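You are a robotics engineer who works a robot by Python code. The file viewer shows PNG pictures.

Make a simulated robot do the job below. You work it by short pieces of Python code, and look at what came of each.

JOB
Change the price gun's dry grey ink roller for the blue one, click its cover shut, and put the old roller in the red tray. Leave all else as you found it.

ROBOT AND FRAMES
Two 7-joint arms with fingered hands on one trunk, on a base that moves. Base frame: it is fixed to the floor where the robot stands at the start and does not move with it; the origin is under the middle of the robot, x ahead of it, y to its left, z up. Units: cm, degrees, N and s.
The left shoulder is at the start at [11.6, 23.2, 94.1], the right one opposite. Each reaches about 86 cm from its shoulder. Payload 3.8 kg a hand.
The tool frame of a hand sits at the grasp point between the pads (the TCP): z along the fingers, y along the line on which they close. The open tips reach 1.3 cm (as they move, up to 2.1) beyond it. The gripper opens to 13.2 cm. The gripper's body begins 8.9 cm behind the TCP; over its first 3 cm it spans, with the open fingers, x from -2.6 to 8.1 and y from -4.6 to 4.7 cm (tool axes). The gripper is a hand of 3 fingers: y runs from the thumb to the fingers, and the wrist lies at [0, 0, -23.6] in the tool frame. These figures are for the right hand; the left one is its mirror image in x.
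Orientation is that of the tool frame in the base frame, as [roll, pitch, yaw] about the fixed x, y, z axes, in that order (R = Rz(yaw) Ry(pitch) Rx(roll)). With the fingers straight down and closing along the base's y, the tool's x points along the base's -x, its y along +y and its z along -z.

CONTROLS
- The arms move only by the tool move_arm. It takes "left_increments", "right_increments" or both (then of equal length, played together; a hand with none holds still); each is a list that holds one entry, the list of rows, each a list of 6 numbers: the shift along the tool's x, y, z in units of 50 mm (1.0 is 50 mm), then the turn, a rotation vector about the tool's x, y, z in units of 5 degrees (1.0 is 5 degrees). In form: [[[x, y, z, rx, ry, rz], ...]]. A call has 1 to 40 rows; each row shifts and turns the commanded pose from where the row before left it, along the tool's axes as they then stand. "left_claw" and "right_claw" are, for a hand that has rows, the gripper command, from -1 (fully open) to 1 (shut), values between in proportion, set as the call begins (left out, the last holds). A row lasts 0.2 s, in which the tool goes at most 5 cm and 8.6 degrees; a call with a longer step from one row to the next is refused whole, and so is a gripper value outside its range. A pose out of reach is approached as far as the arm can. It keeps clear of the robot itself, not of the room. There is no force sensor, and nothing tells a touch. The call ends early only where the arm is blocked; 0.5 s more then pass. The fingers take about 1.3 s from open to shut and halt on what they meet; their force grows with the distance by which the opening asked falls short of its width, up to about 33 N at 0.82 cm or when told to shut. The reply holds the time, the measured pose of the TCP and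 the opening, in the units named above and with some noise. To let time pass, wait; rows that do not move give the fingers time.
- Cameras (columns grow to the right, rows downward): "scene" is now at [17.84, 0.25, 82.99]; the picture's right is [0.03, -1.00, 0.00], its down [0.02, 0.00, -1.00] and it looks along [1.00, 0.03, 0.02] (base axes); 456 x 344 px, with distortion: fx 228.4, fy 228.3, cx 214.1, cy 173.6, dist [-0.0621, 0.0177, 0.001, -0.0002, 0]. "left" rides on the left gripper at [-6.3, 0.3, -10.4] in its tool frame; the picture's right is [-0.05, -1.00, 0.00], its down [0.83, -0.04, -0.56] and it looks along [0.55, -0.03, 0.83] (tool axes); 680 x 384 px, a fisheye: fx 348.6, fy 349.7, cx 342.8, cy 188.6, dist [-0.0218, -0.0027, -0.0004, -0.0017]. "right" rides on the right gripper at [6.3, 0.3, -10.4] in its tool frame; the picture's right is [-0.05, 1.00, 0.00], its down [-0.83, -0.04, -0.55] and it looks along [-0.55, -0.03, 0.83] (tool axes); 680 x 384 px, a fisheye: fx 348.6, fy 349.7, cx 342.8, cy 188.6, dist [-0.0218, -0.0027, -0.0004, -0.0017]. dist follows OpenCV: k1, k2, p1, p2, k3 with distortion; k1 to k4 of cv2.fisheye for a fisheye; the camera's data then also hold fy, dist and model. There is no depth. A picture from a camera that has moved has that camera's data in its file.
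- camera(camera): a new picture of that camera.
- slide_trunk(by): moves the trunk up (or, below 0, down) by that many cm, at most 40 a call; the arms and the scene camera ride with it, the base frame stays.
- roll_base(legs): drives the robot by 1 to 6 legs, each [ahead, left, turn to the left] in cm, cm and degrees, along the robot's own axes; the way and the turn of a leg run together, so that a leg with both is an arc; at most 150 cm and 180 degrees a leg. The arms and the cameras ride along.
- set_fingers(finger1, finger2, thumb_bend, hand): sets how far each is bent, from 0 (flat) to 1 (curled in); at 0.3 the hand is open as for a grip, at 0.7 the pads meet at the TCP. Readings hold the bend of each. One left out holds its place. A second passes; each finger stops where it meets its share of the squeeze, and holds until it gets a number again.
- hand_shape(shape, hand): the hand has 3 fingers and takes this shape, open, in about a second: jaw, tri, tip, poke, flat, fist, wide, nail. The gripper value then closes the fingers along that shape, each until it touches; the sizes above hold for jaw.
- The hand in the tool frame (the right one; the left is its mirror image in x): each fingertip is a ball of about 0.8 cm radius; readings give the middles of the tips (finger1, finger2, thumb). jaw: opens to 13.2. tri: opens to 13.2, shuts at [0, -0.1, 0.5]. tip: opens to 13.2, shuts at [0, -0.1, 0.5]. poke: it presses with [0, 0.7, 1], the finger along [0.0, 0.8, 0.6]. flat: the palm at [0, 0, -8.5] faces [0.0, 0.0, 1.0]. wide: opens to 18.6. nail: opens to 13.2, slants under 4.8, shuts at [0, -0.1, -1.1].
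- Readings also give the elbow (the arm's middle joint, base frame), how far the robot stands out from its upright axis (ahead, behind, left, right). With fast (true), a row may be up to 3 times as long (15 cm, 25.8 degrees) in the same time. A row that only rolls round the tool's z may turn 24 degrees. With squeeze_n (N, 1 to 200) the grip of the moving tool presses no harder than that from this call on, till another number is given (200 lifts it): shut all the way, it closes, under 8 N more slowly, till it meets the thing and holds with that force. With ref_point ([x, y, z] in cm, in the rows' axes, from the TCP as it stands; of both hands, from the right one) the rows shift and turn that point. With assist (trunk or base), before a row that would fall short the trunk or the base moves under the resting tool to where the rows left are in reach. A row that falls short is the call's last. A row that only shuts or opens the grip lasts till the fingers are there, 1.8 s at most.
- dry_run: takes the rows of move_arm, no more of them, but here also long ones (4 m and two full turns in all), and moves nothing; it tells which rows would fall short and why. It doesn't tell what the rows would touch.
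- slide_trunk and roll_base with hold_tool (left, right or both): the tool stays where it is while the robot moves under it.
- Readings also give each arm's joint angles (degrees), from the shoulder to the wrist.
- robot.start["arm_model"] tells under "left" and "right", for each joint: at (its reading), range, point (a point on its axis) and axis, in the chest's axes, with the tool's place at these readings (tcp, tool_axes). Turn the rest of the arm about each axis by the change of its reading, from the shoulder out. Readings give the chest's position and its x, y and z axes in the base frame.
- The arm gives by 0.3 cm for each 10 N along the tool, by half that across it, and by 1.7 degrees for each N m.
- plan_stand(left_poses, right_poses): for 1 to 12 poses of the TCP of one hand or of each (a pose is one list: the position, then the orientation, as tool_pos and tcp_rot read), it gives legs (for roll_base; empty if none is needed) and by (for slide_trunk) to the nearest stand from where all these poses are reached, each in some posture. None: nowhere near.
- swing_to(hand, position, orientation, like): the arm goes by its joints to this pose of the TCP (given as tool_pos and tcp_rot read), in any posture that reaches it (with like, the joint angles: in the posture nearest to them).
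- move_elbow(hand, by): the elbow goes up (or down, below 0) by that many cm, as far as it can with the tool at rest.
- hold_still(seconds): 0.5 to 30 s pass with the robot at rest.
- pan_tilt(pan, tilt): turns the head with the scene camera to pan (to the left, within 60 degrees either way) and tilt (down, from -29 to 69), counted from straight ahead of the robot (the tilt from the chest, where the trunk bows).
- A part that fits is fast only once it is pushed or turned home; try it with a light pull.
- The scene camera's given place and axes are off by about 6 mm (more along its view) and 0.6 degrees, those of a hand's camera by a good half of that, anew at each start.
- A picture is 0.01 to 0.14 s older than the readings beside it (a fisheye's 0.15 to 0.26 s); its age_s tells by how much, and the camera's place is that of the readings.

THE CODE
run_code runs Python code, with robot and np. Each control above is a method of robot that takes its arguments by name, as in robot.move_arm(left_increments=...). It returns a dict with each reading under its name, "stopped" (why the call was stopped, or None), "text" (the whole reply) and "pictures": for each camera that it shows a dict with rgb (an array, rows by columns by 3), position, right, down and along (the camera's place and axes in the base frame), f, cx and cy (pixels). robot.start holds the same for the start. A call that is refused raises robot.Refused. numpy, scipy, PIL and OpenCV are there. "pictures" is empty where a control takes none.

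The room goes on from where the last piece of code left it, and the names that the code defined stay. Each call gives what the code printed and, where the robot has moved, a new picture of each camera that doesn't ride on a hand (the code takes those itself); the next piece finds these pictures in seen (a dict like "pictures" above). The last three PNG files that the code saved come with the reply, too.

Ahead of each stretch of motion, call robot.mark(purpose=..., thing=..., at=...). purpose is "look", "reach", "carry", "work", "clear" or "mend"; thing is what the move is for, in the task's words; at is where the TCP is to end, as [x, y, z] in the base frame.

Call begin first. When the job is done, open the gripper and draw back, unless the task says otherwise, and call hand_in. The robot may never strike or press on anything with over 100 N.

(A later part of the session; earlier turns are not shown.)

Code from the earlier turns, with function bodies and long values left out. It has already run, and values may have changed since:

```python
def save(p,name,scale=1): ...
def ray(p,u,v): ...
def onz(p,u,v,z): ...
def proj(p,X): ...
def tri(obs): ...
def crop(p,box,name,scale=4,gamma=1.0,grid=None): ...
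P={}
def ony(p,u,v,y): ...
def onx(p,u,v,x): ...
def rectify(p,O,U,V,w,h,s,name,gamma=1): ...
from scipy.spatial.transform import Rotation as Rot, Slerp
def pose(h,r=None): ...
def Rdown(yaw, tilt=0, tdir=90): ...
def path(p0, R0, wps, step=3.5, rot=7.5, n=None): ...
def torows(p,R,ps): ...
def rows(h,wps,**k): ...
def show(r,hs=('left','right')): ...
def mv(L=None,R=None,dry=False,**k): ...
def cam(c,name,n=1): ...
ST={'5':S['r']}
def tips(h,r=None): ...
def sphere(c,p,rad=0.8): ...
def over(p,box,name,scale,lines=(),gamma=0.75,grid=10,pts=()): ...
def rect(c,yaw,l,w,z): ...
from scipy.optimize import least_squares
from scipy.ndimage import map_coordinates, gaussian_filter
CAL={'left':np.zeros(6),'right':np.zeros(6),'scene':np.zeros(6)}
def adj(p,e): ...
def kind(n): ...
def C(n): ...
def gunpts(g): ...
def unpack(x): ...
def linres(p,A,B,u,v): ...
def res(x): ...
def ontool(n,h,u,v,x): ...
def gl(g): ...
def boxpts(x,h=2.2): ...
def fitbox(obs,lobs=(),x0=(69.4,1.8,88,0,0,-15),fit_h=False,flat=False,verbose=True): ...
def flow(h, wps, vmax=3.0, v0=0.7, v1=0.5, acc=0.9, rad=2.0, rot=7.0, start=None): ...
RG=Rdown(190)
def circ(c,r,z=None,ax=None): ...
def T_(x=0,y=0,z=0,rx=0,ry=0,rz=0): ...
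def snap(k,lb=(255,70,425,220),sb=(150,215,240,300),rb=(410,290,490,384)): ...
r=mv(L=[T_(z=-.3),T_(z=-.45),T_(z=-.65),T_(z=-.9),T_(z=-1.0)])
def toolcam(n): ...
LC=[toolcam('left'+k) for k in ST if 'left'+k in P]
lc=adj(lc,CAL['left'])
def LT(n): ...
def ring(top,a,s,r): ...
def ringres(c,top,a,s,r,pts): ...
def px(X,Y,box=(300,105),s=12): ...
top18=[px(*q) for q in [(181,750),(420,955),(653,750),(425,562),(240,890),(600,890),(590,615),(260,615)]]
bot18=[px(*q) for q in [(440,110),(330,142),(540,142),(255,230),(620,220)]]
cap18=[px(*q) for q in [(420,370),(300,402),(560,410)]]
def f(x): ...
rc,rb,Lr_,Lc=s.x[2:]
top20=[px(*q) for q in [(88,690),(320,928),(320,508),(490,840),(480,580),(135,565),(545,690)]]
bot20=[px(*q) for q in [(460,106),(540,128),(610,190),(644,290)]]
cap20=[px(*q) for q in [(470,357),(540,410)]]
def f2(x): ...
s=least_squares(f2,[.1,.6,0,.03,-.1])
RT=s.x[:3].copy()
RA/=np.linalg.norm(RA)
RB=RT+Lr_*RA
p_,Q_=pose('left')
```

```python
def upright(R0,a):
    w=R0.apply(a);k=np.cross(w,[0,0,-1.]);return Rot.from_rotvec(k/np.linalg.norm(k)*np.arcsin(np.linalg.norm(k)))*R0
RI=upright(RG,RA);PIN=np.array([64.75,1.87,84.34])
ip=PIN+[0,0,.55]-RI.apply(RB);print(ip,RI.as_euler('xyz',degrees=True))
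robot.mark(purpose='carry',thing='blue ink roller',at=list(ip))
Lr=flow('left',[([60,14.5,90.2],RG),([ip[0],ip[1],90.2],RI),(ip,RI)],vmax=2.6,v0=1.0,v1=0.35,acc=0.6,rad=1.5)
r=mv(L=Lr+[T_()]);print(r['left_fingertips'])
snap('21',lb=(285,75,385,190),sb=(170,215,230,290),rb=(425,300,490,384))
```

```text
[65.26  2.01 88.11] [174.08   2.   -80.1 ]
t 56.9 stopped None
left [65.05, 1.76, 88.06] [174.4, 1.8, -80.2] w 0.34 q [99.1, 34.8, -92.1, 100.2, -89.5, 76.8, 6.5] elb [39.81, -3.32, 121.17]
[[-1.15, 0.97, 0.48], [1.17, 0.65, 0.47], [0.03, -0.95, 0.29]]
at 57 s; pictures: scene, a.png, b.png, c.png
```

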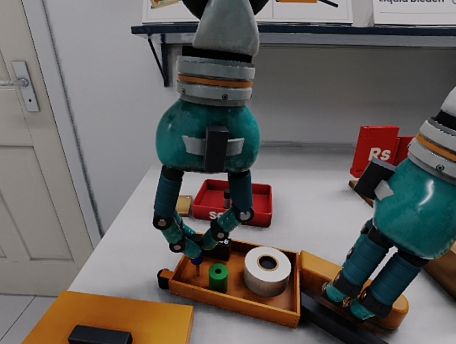

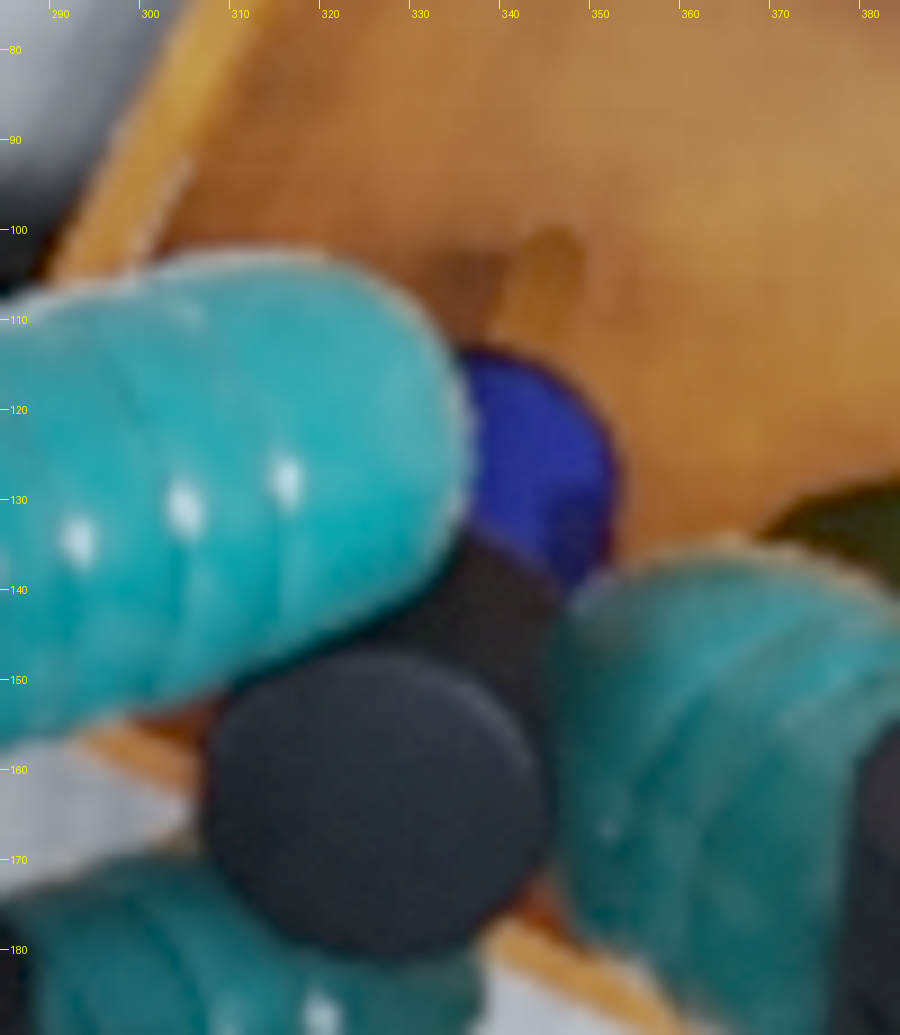

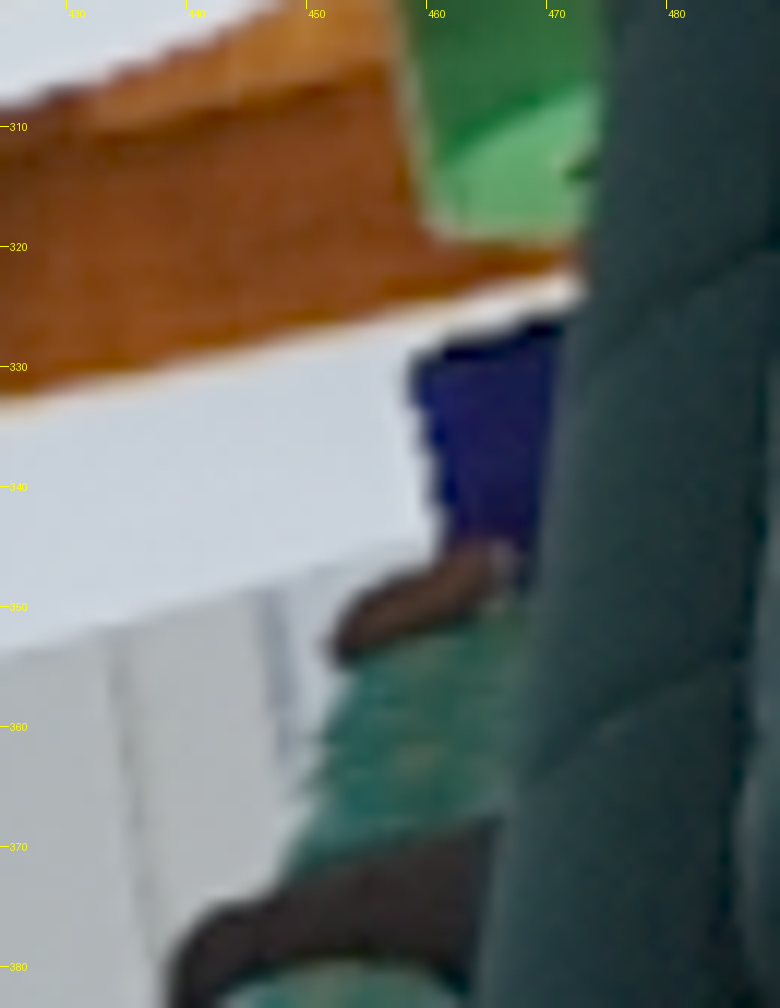

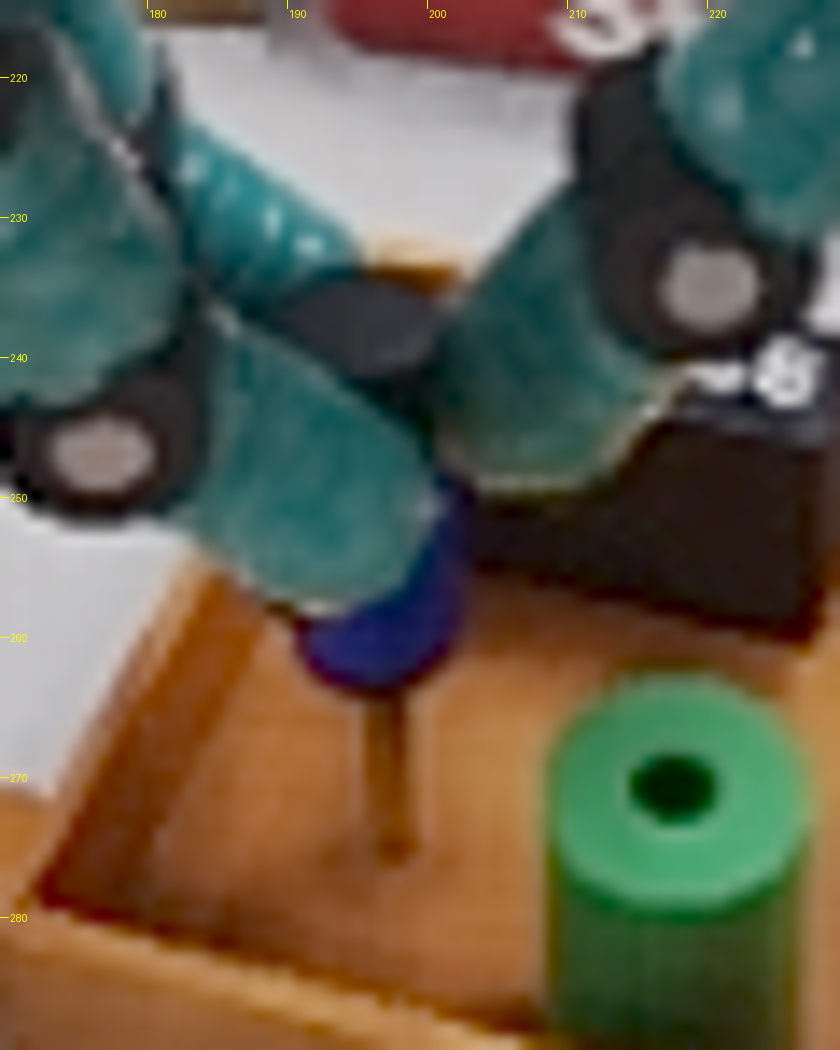

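```python
def pin_offset(k,base_px):
    p_,Q_=pose('left',ST[k]);o,d=ray(lc,*base_px);o=Q_.apply(o);d=Q_.apply(d)
    base=o+d*((82.21-p_[2])-o[2])/d[2]
    return base[:2]-Q_.apply(RB)[:2], p_+base, p_+Q_.apply(RB), Q_.apply(RA)
print(pin_offset('21',(345.7,103.2)))
p_,Q_=pose('left')
M=[p_+Q_.apply(ring(RT,RA,k,r_)) for k,r_ in ((0,rc),(Lr_,rb))]+[circ(PIN,.17),circ(PIN,.17,82.21)]
over(C('scene21'),(180,228,215,282),'a.png',20,M,grid=5,gamma=.5)
over(C('right21'),(445,305,485,355),'b.png',20,M,grid=5,gamma=.5)
over(C('right10'),(445,295,485,345),'c.png',20,[circ(PIN,.67,85.6),circ(PIN,.7,84.3),circ(PIN,.7,82.3)],grid=5,gamma=.5)
```

```text
(array([0.07, 0.33]), array([64.63,  1.95, 82.21]), array([64.56,  1.62, 84.83]), array([ 0.01, -0.  , -1.  ]))
at 57 s; pictures: a.png, b.png, c.png
```

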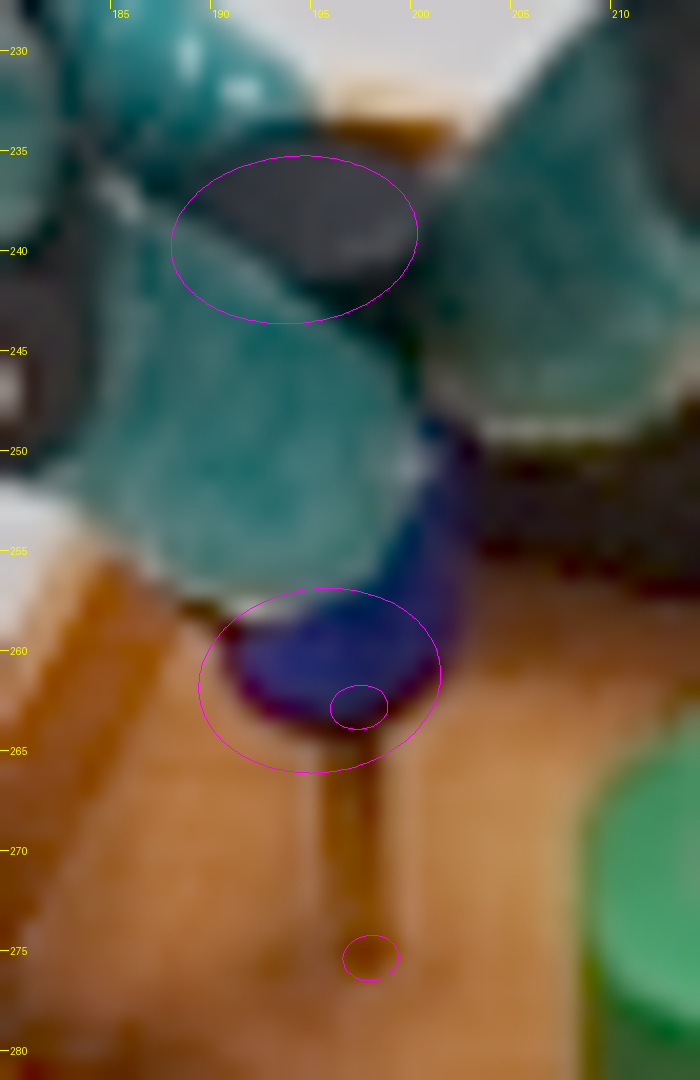

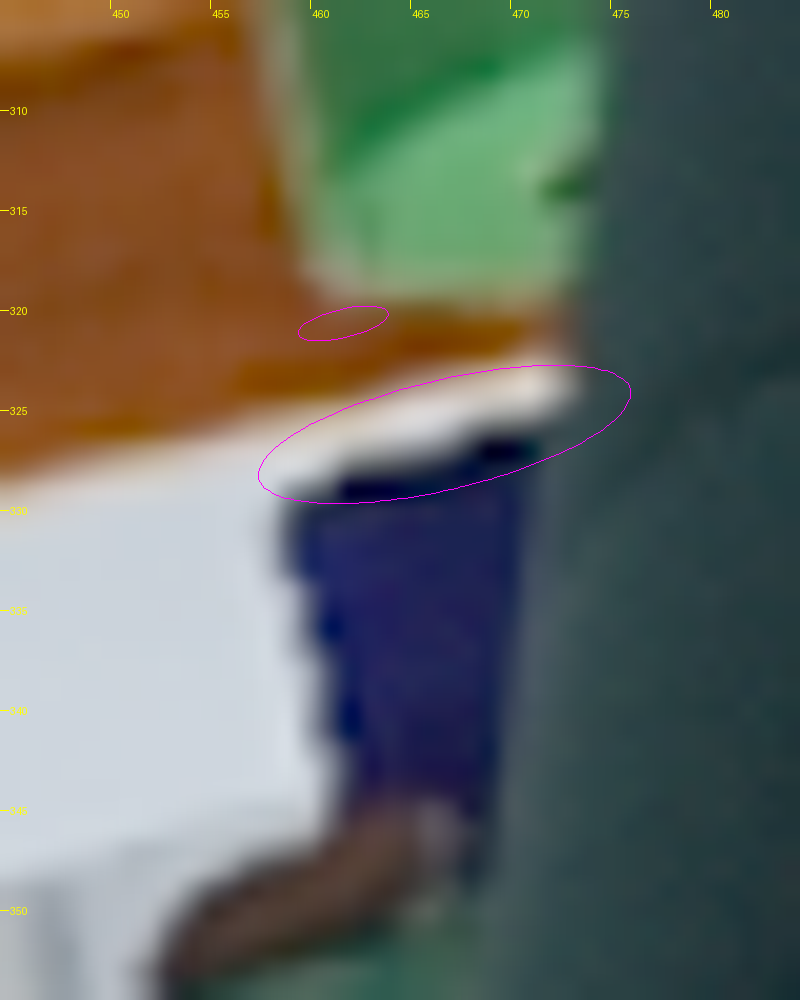

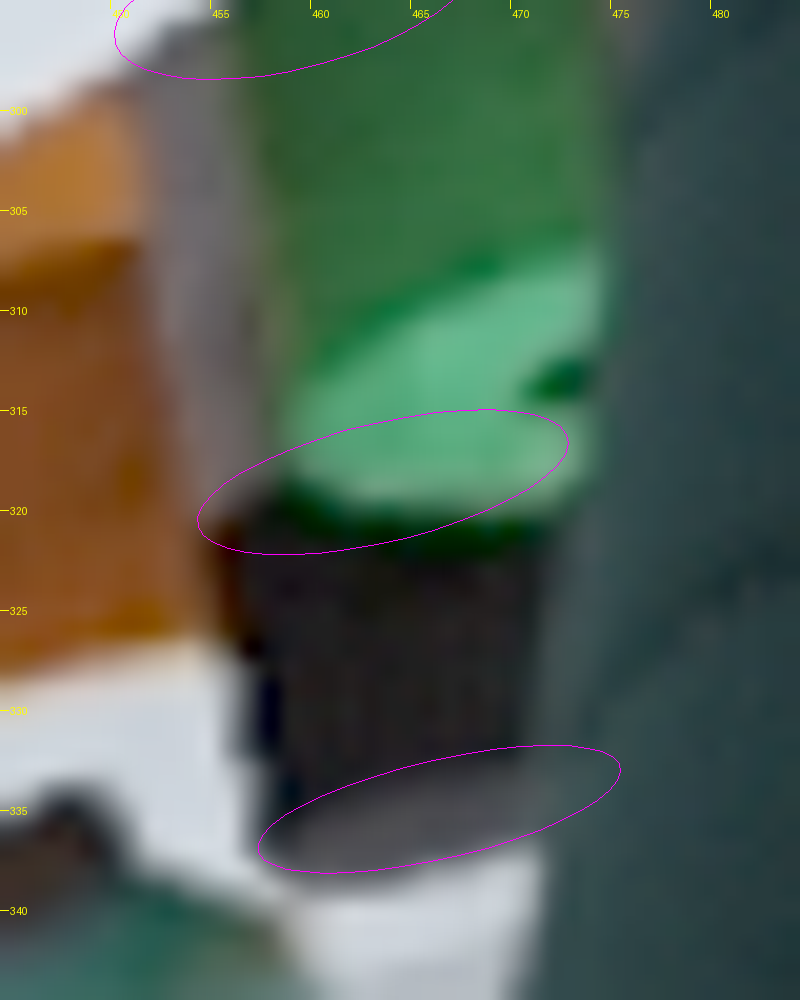

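```python
def W(dx=0,dy=0,dz=0,h='left'):
    return [float(v) for v in pose(h)[1].inv().apply([dx,dy,dz])/5]+[0.,0.,0.]
robot.mark(purpose='carry',thing='blue ink roller',at=[65.15,2.0,87.7])
r=mv(L=[W(.04,.12,-.2),W(.03,.10,-.2),T_()]);print(r['left_fingertips'])
snap('22',lb=(285,75,385,190),sb=(180,228,215,282),rb=(445,305,485,355))
```

```text
t 57.5 stopped None
left [65.34, 2.02, 87.71] [174.4, 1.6, -80.3] w 0.34 q [98.7, 34.3, -92.3, 99.3, -89.8, 76.6, 6.1] elb [39.85, -3.19, 120.84]
[[-1.15, 0.97, 0.48], [1.17, 0.65, 0.47], [0.03, -0.95, 0.29]]
at 58 s; pictures: scene, a.png, b.png, c.png
```

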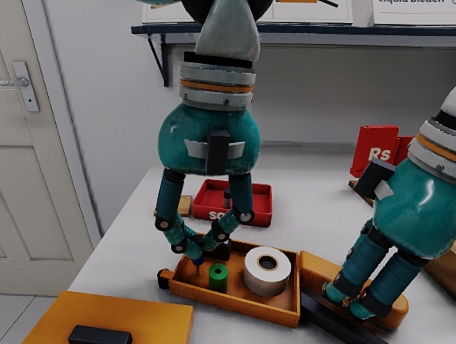

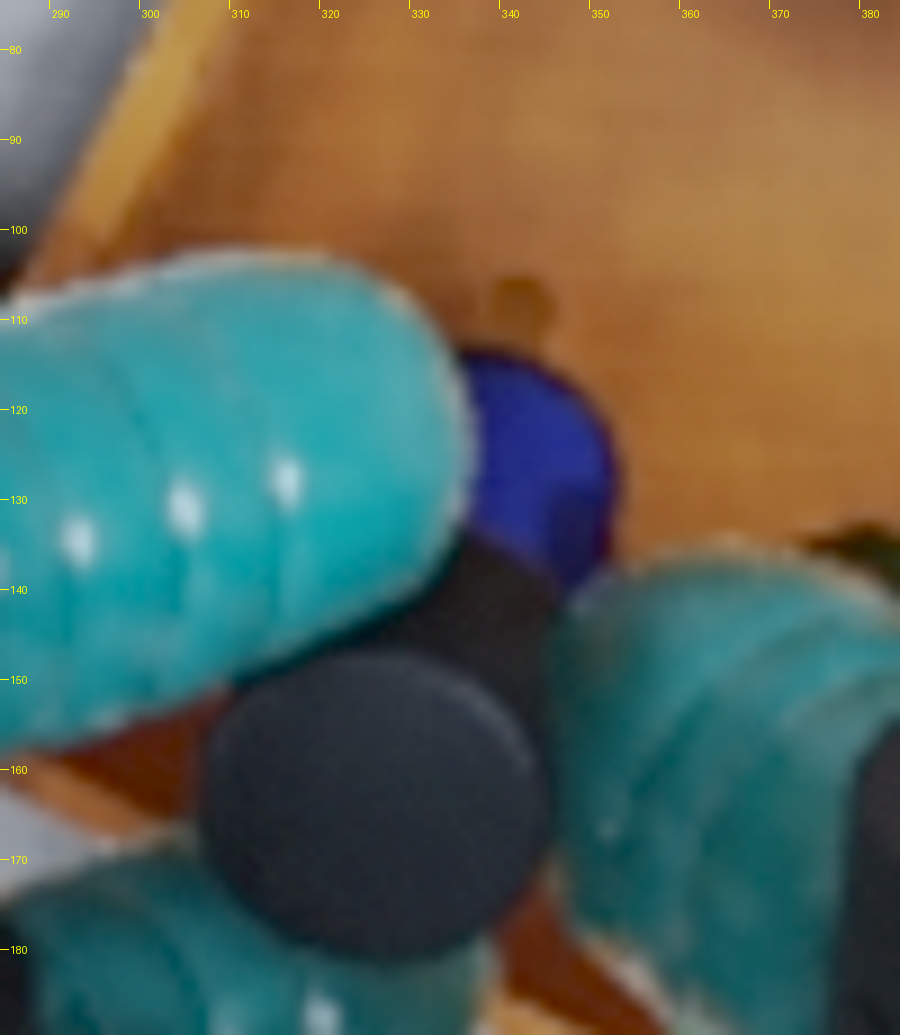

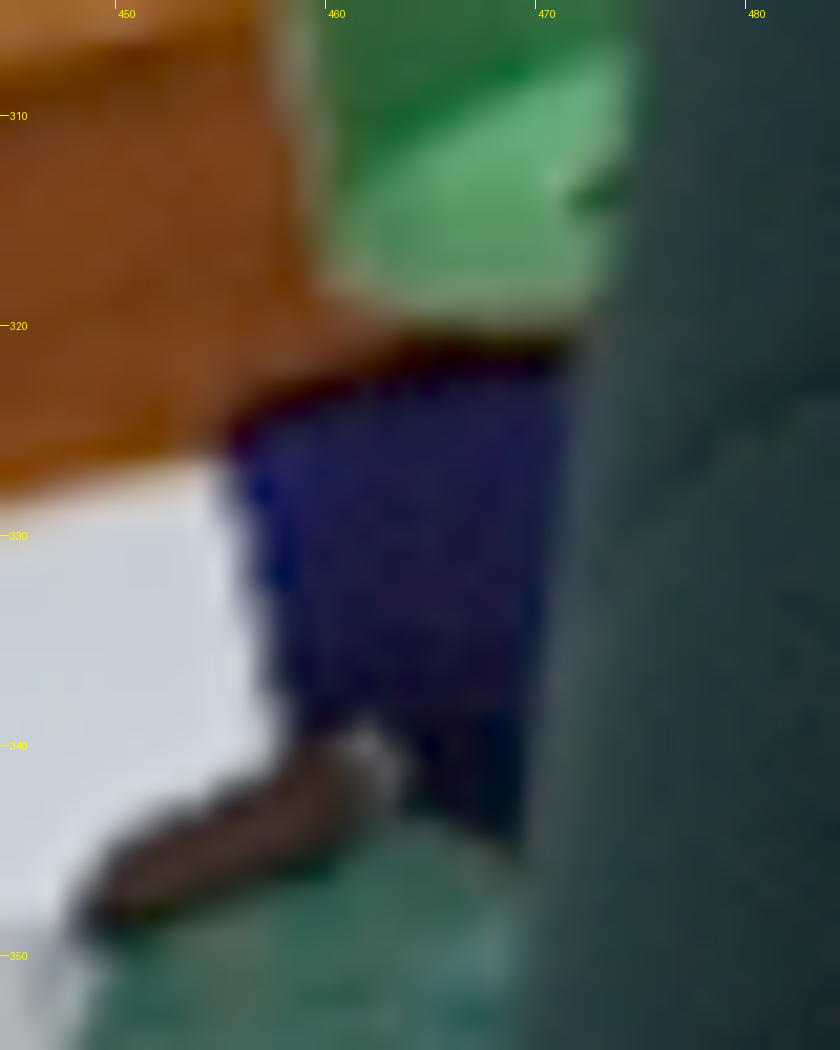

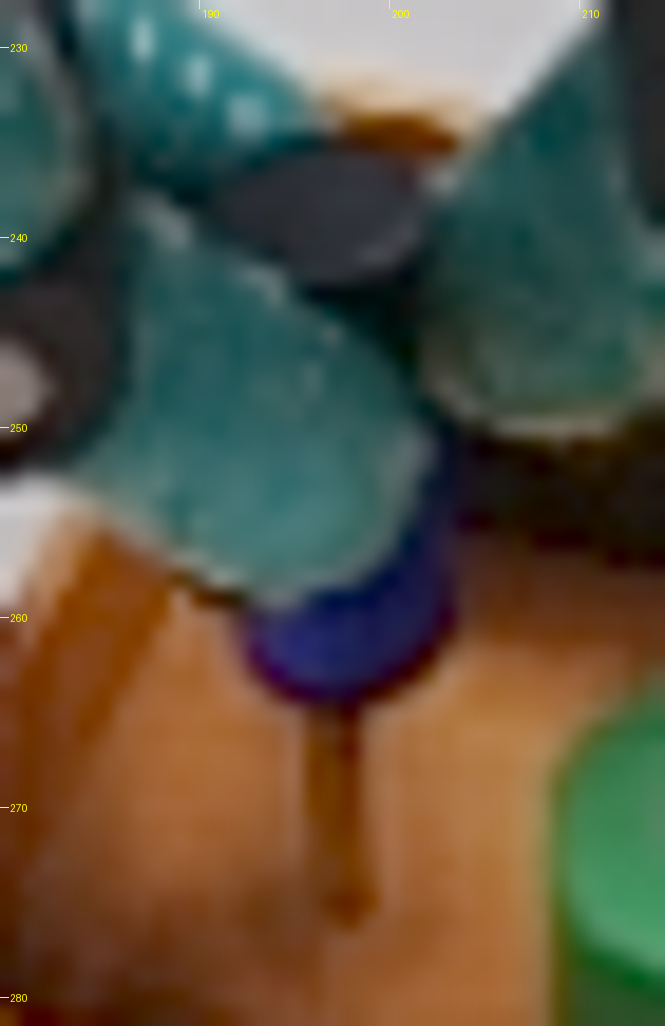

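```python
print(pin_offset('22',(342.5,108.7)))
robot.mark(purpose='work',thing='blue ink roller',at=[65.25,2.03,86.8])
r=mv(L=[W(-.06,.03,-.1),W(0,0,-.2),W(0,0,-.2),W(0,0,-.2),W(0,0,-.2),T_()]);print(r['left_fingertips'])
snap('23',lb=(285,75,385,190),sb=(180,228,215,282),rb=(445,300,485,350))
```

```text
(array([-0.01,  0.13]), array([64.84,  2.  , 82.21]), array([64.85,  1.87, 84.48]), array([ 0.01, -0.01, -1.  ]))
t 58.8 stopped None
left [65.37, 2.14, 87.27] [174.4, 1.8, -80.3] w 0.47 q [98.2, 33.7, -92.5, 98.3, -90.2, 76.3, 5.5] elb [39.95, -3.11, 120.85]
[[-1.21, 0.84, 0.52], [1.14, 0.71, 0.44], [0.03, -0.95, 0.29]]
at 59 s; pictures: scene, a.png, b.png, c.png
```

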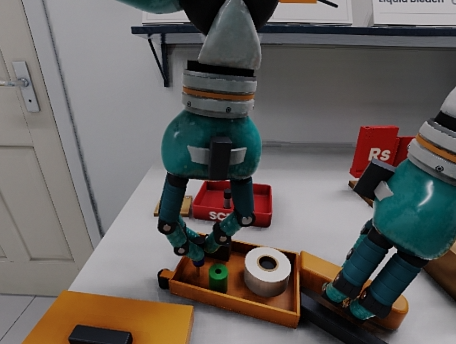

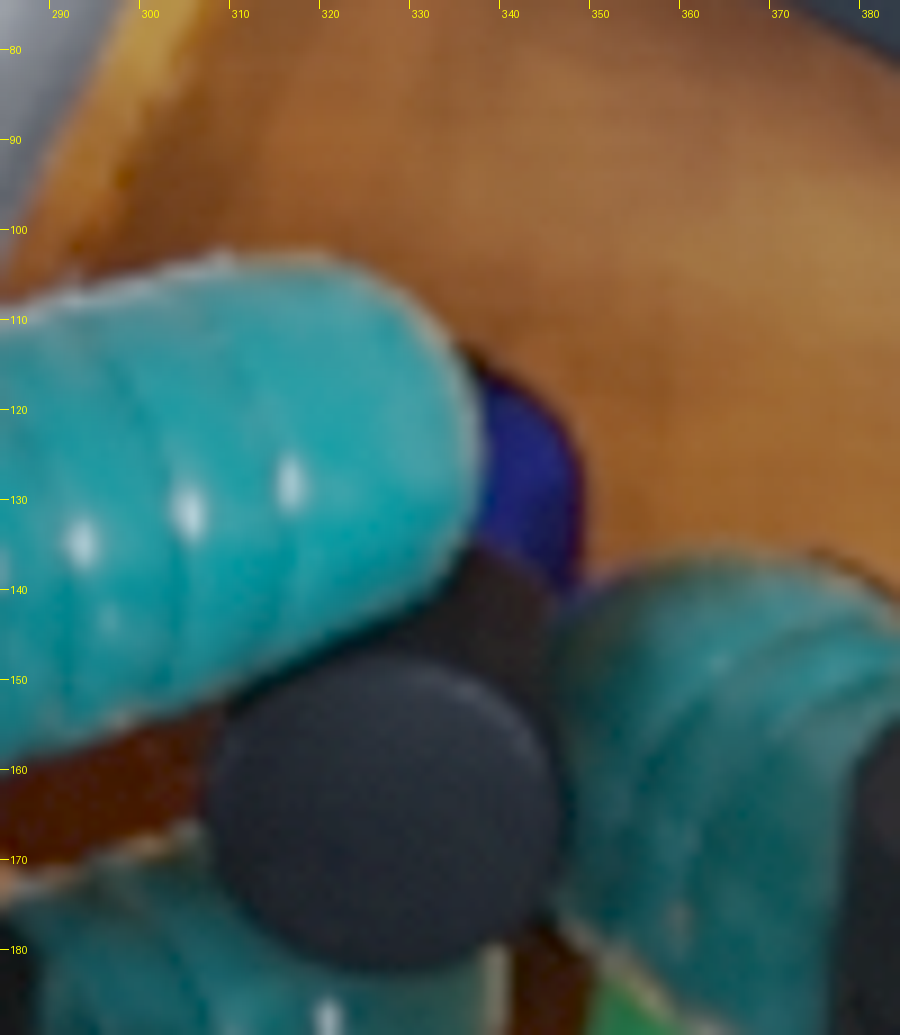

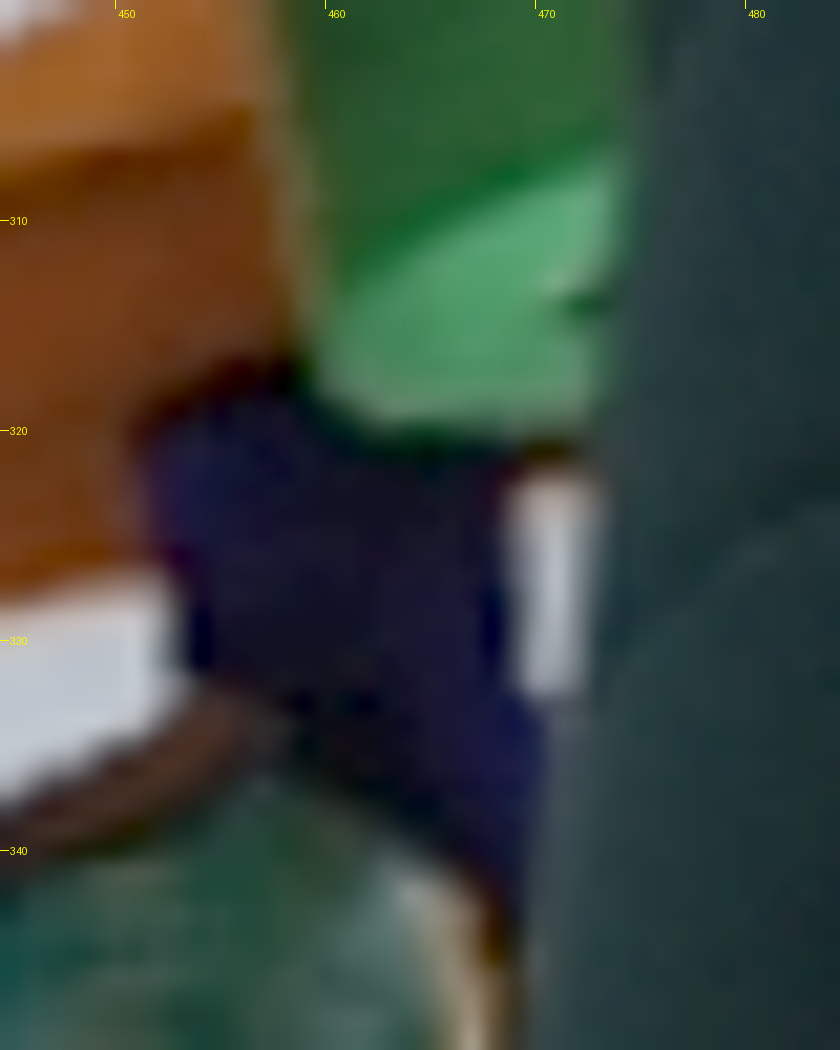

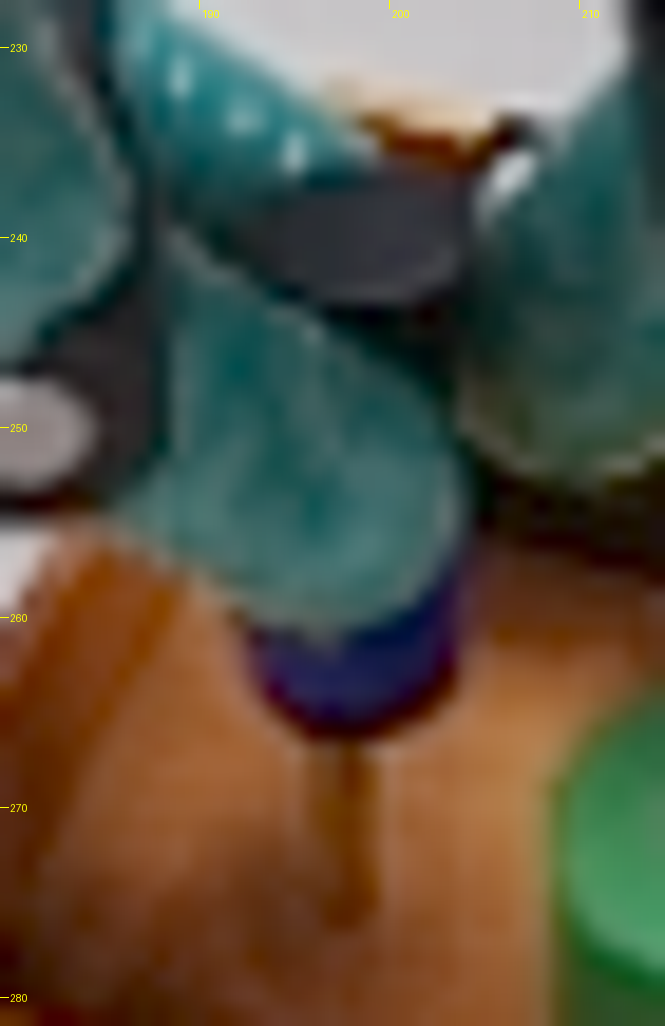

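```python
robot.mark(purpose='mend',thing='blue ink roller',at=[65.25,2.0,87.7])
r=mv(L=[W(0,0,.45),W(0,-.08,.35),W(0,-.14,.1),T_(),T_(),T_(),T_()]);print(r['left_fingertips'])
snap('24',lb=(300,95,360,190),sb=(180,228,215,282),rb=(445,300,485,350))
```

```text
t 60.3 stopped None
left [65.25, 2.02, 87.72] [174.5, 2.3, -80.2] w 0.44 q [98.8, 34.4, -92.3, 99.7, -90.3, 76.5, 6.5] elb [39.73, -3.42, 121.3]
[[-1.23, 1.01, 0.43], [1.21, 0.7, 0.45], [0.03, -0.95, 0.29]]
at 60 s; pictures: scene, a.png, b.png, c.png
```

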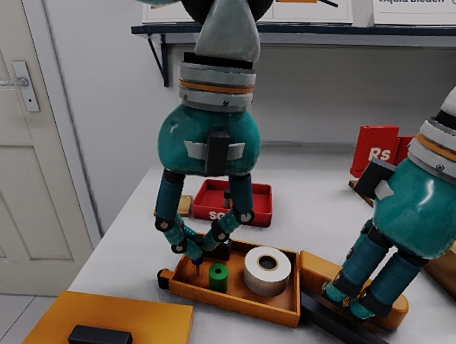

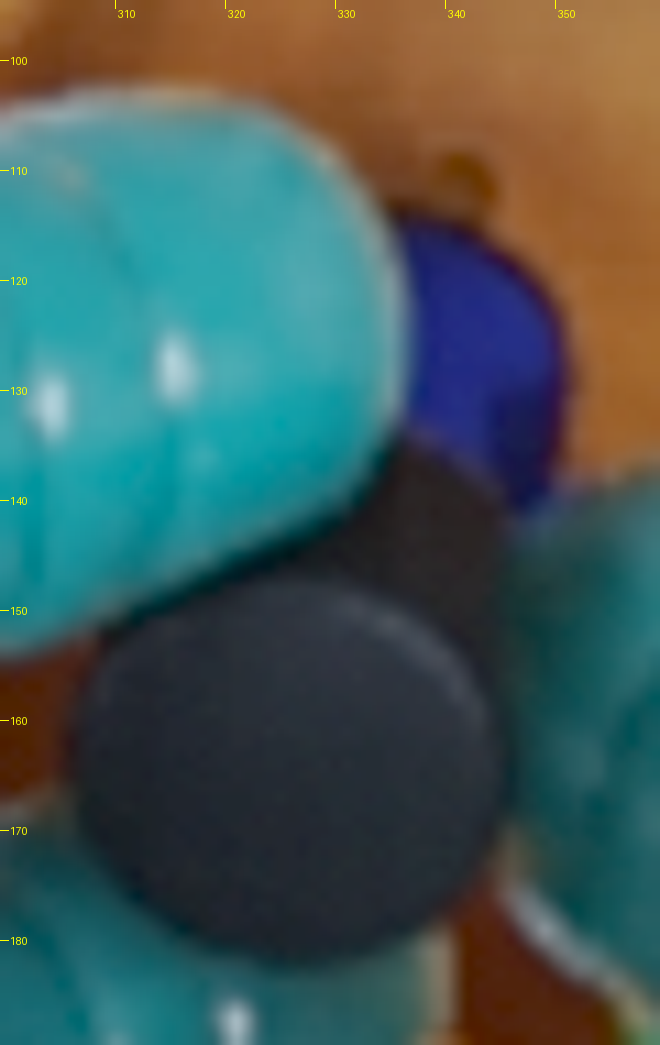

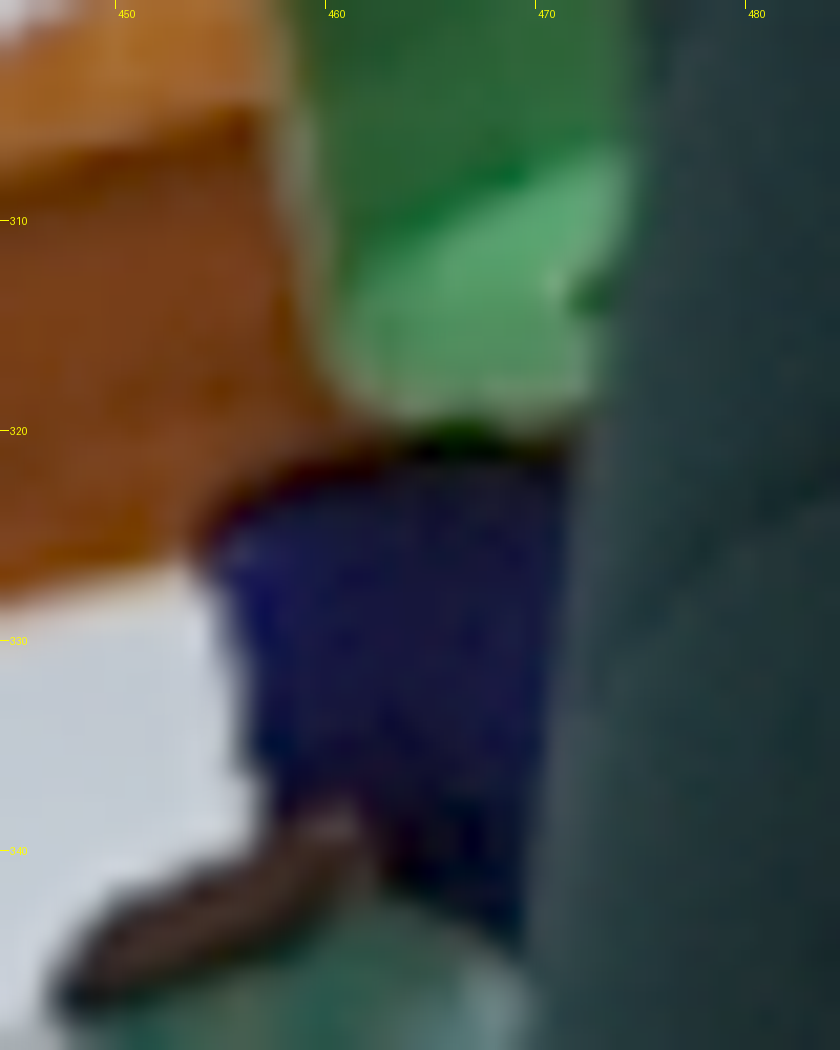

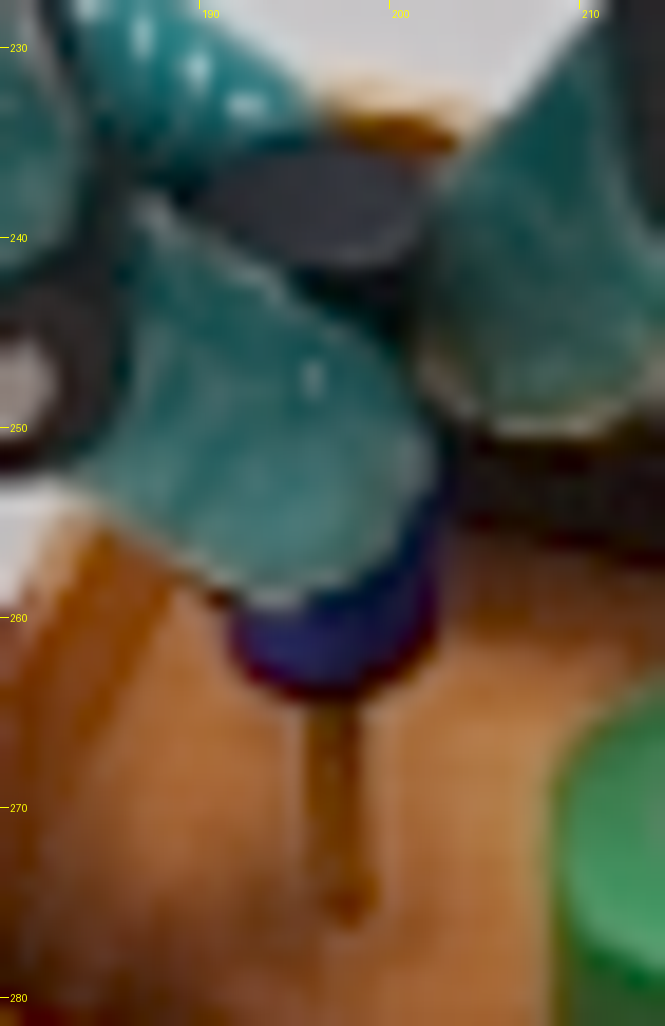

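```python
def subedge(p,a,b,ch=None,n=60):
    img=np.asarray(p['rgb']).astype(float);g=img@np.array([.3,.59,.11]) if ch is None else img@np.array(ch)
    t=np.linspace(0,1,n);uv=np.array(a)+t[:,None]*(np.array(b)-np.array(a));v=map_coordinates(g,[uv[:,1],uv[:,0]],order=3)
    d=np.abs(np.gradient(v));return uv[np.argmax(d)].round(2)
p=cam('scene','scene24',12);pl_=cam('left','left24',8);pr_=cam('right','right24',8)
red=(1,0,0)
print('scene roller',subedge(p,(188,260.5),(195,260.5),red),subedge(p,(200,260.5),(206,260.5),red),subedge(p,(194,261),(193,267),red),subedge(p,(200,261),(201,267),red))
print('pin',[(subedge(p,(194,v),(197,v)),subedge(p,(197.8,v),(201,v))) for v in (266,269,272)],subedge(p,(197.7,274.5),(197.7,279)))
print('left roller',subedge(pl_,(346,128),(356,128),red),subedge(pl_,(336,110),(336,118),red),subedge(pl_,(344,122),(350,116),red),subedge(pl_,(341.3,105),(341.3,111)))
print('left 20',subedge(P['left20'],(346,128),(356,128),red),subedge(P['left20'],(338,110),(338,118),red),subedge(P['left20'],(344,122),(350,116),red))
print('right now',[subedge(pr_,(452,v),(461,v)) for v in (329,331,333,335)],'old',[subedge(P['right12'],(452,v),(461,v)) for v in (328,330,332)],[subedge(P['right9'],(452,v),(461,v)) for v in (328,330,332,334,336)])
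ps,pl=C('scene24'),C('left24')
a,e=tri([(ps,196.9,259.7),(pl,334.9,128.8)]);b,e2=tri([(ps,197.7,275.3),(pl,341.2,111.8)]);print(a,e,b,e2,b-a)
print(pin_offset('24',(341.2,111.8)))
```

```text
scene roller [191.32 260.5 ] [202.54 260.5 ] [193.51 263.95] [200.44 263.64]
pin [(array([195.53, 266.  ]), array([198.72, 266.  ])), (array([195.53, 269.  ]), array([198.78, 269.  ])), (array([195.58, 272.  ]), array([199.21, 272.  ]))] [197.7  276.41]
left roller [351.76 128.  ] [336.   112.58] [347.46 118.54] [341.3  108.25]
left 20 [354.14 128.  ] [338.   112.85] [348.58 117.42]
right now [array([454.59, 329.  ]), array([454.9, 331. ]), array([455.51, 333.  ]), array([455.51, 335.  ])] old [array([454.75, 328.  ]), array([455.66, 330.  ]), array([455.66, 332.  ])] [array([456.12, 328.  ]), array([455.81, 330.  ]), array([455.66, 332.  ]), array([456.58, 334.  ]), array([456.58, 336.  ])]
[64.63  2.   84.72] [0.05, 0.05] [64.66  1.9  82.18] [0.04, 0.04] [ 0.03 -0.09 -2.53]
(array([-0.04, -0.02]), array([64.73,  1.89, 82.21]), array([64.76,  1.91, 84.49]), array([ 0.01,  0.01, -1.  ]))
at 60 s; pictures: none, as the robot has not moved
```

```python
robot.mark(purpose='work',thing='blue ink roller',at=[65.25,1.95,86.8])
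r=mv(L=[W(0,-.07,-.1),W(0,0,-.15),W(0,0,-.15),W(0,0,-.15),W(0,0,-.17),W(0,0,-.18),T_(),T_()]);print(r['left_fingertips'])
snap('25',lb=(300,95,360,190),sb=(180,228,215,282),rb=(445,300,485,350))
```

```text
t 62.0 stopped None
left [65.2, 2.02, 86.87] [174.5, 2.3, -80.2] w 0.44 q [97.9, 33.9, -92.9, 99.3, -91.2, 75.9, 6.6] elb [39.83, -3.39, 120.3]
[[-1.23, 1.01, 0.43], [1.21, 0.7, 0.45], [0.03, -0.95, 0.29]]
at 62 s; pictures: scene, a.png, b.png, c.png
```

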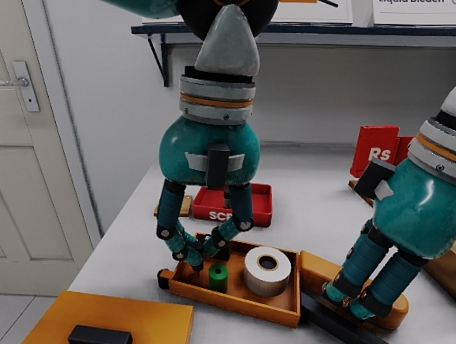

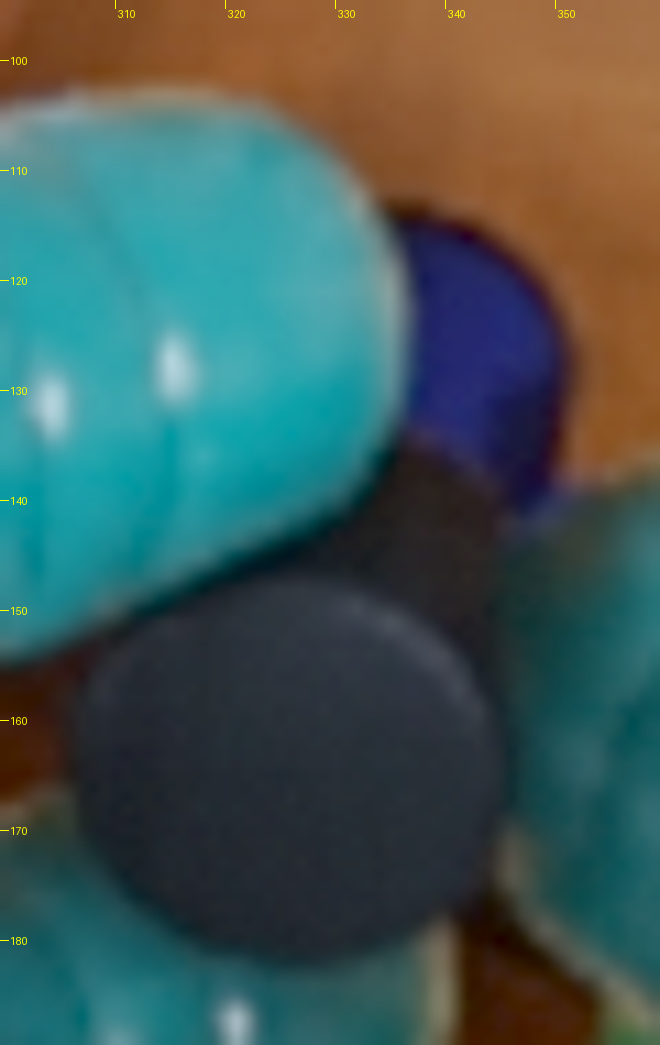

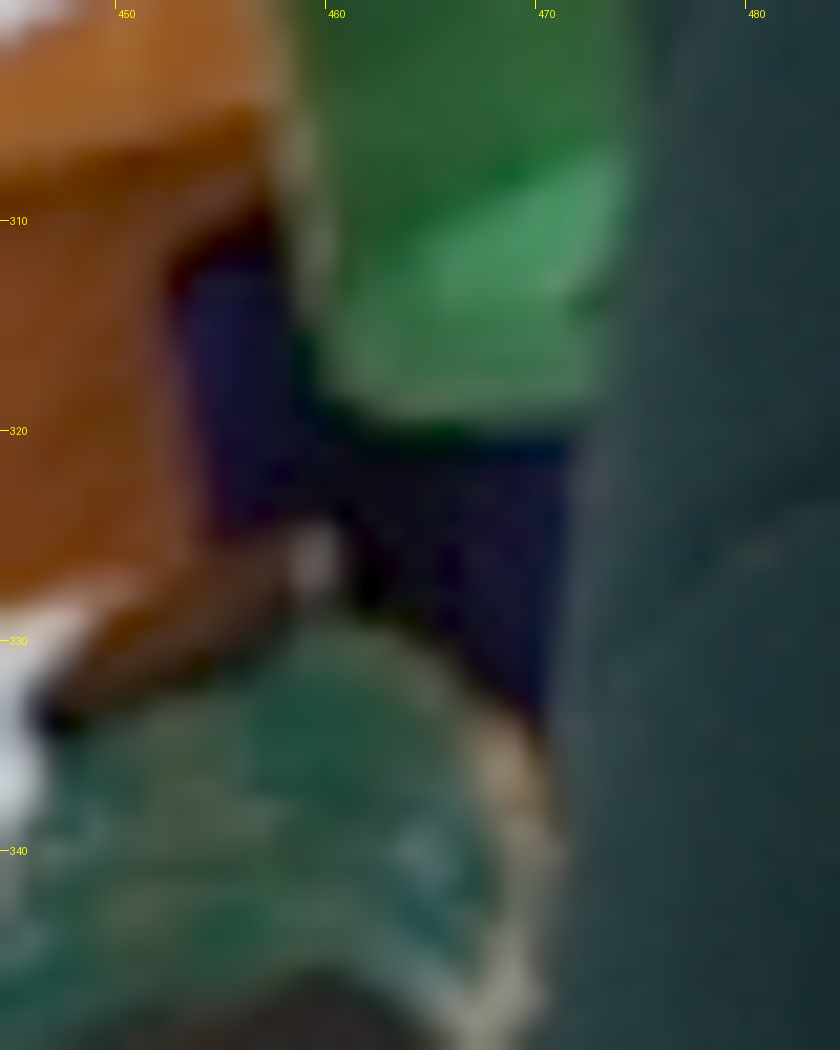

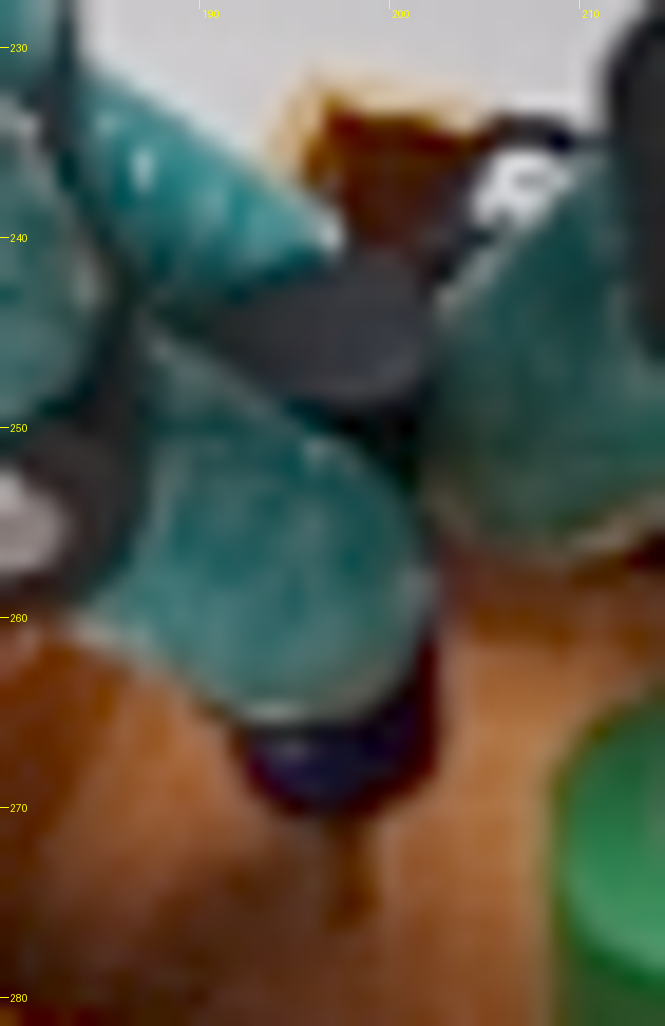

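```python
robot.mark(purpose='work',thing='blue ink roller',at=[65.2,2.0,85.3])
r=mv(L=[W(0,-.02,-.3),W(0,0,-.35),W(0,0,-.35),W(0,0,-.3),W(0,0,-.25),W(0,0,-.2),W(0,0,-.15),T_(),T_()]);print(r['left_fingertips'])
snap('26',lb=(255,70,425,220),sb=(170,235,235,295),rb=(430,290,490,360))
```

```text
t 63.9 stopped None
left [65.45, 2.01, 85.27] [174.5, 2.3, -80.2] w 0.38 q [97.1, 32.7, -94.7, 98.3, -92.1, 74.0, 6.8] elb [40.42, -3.05, 119.65]
[[-1.23, 1.01, 0.43], [1.25, 0.67, 0.34], [0.02, -0.75, 0.37]]
at 64 s; pictures: scene, a.png, b.png, c.png
```

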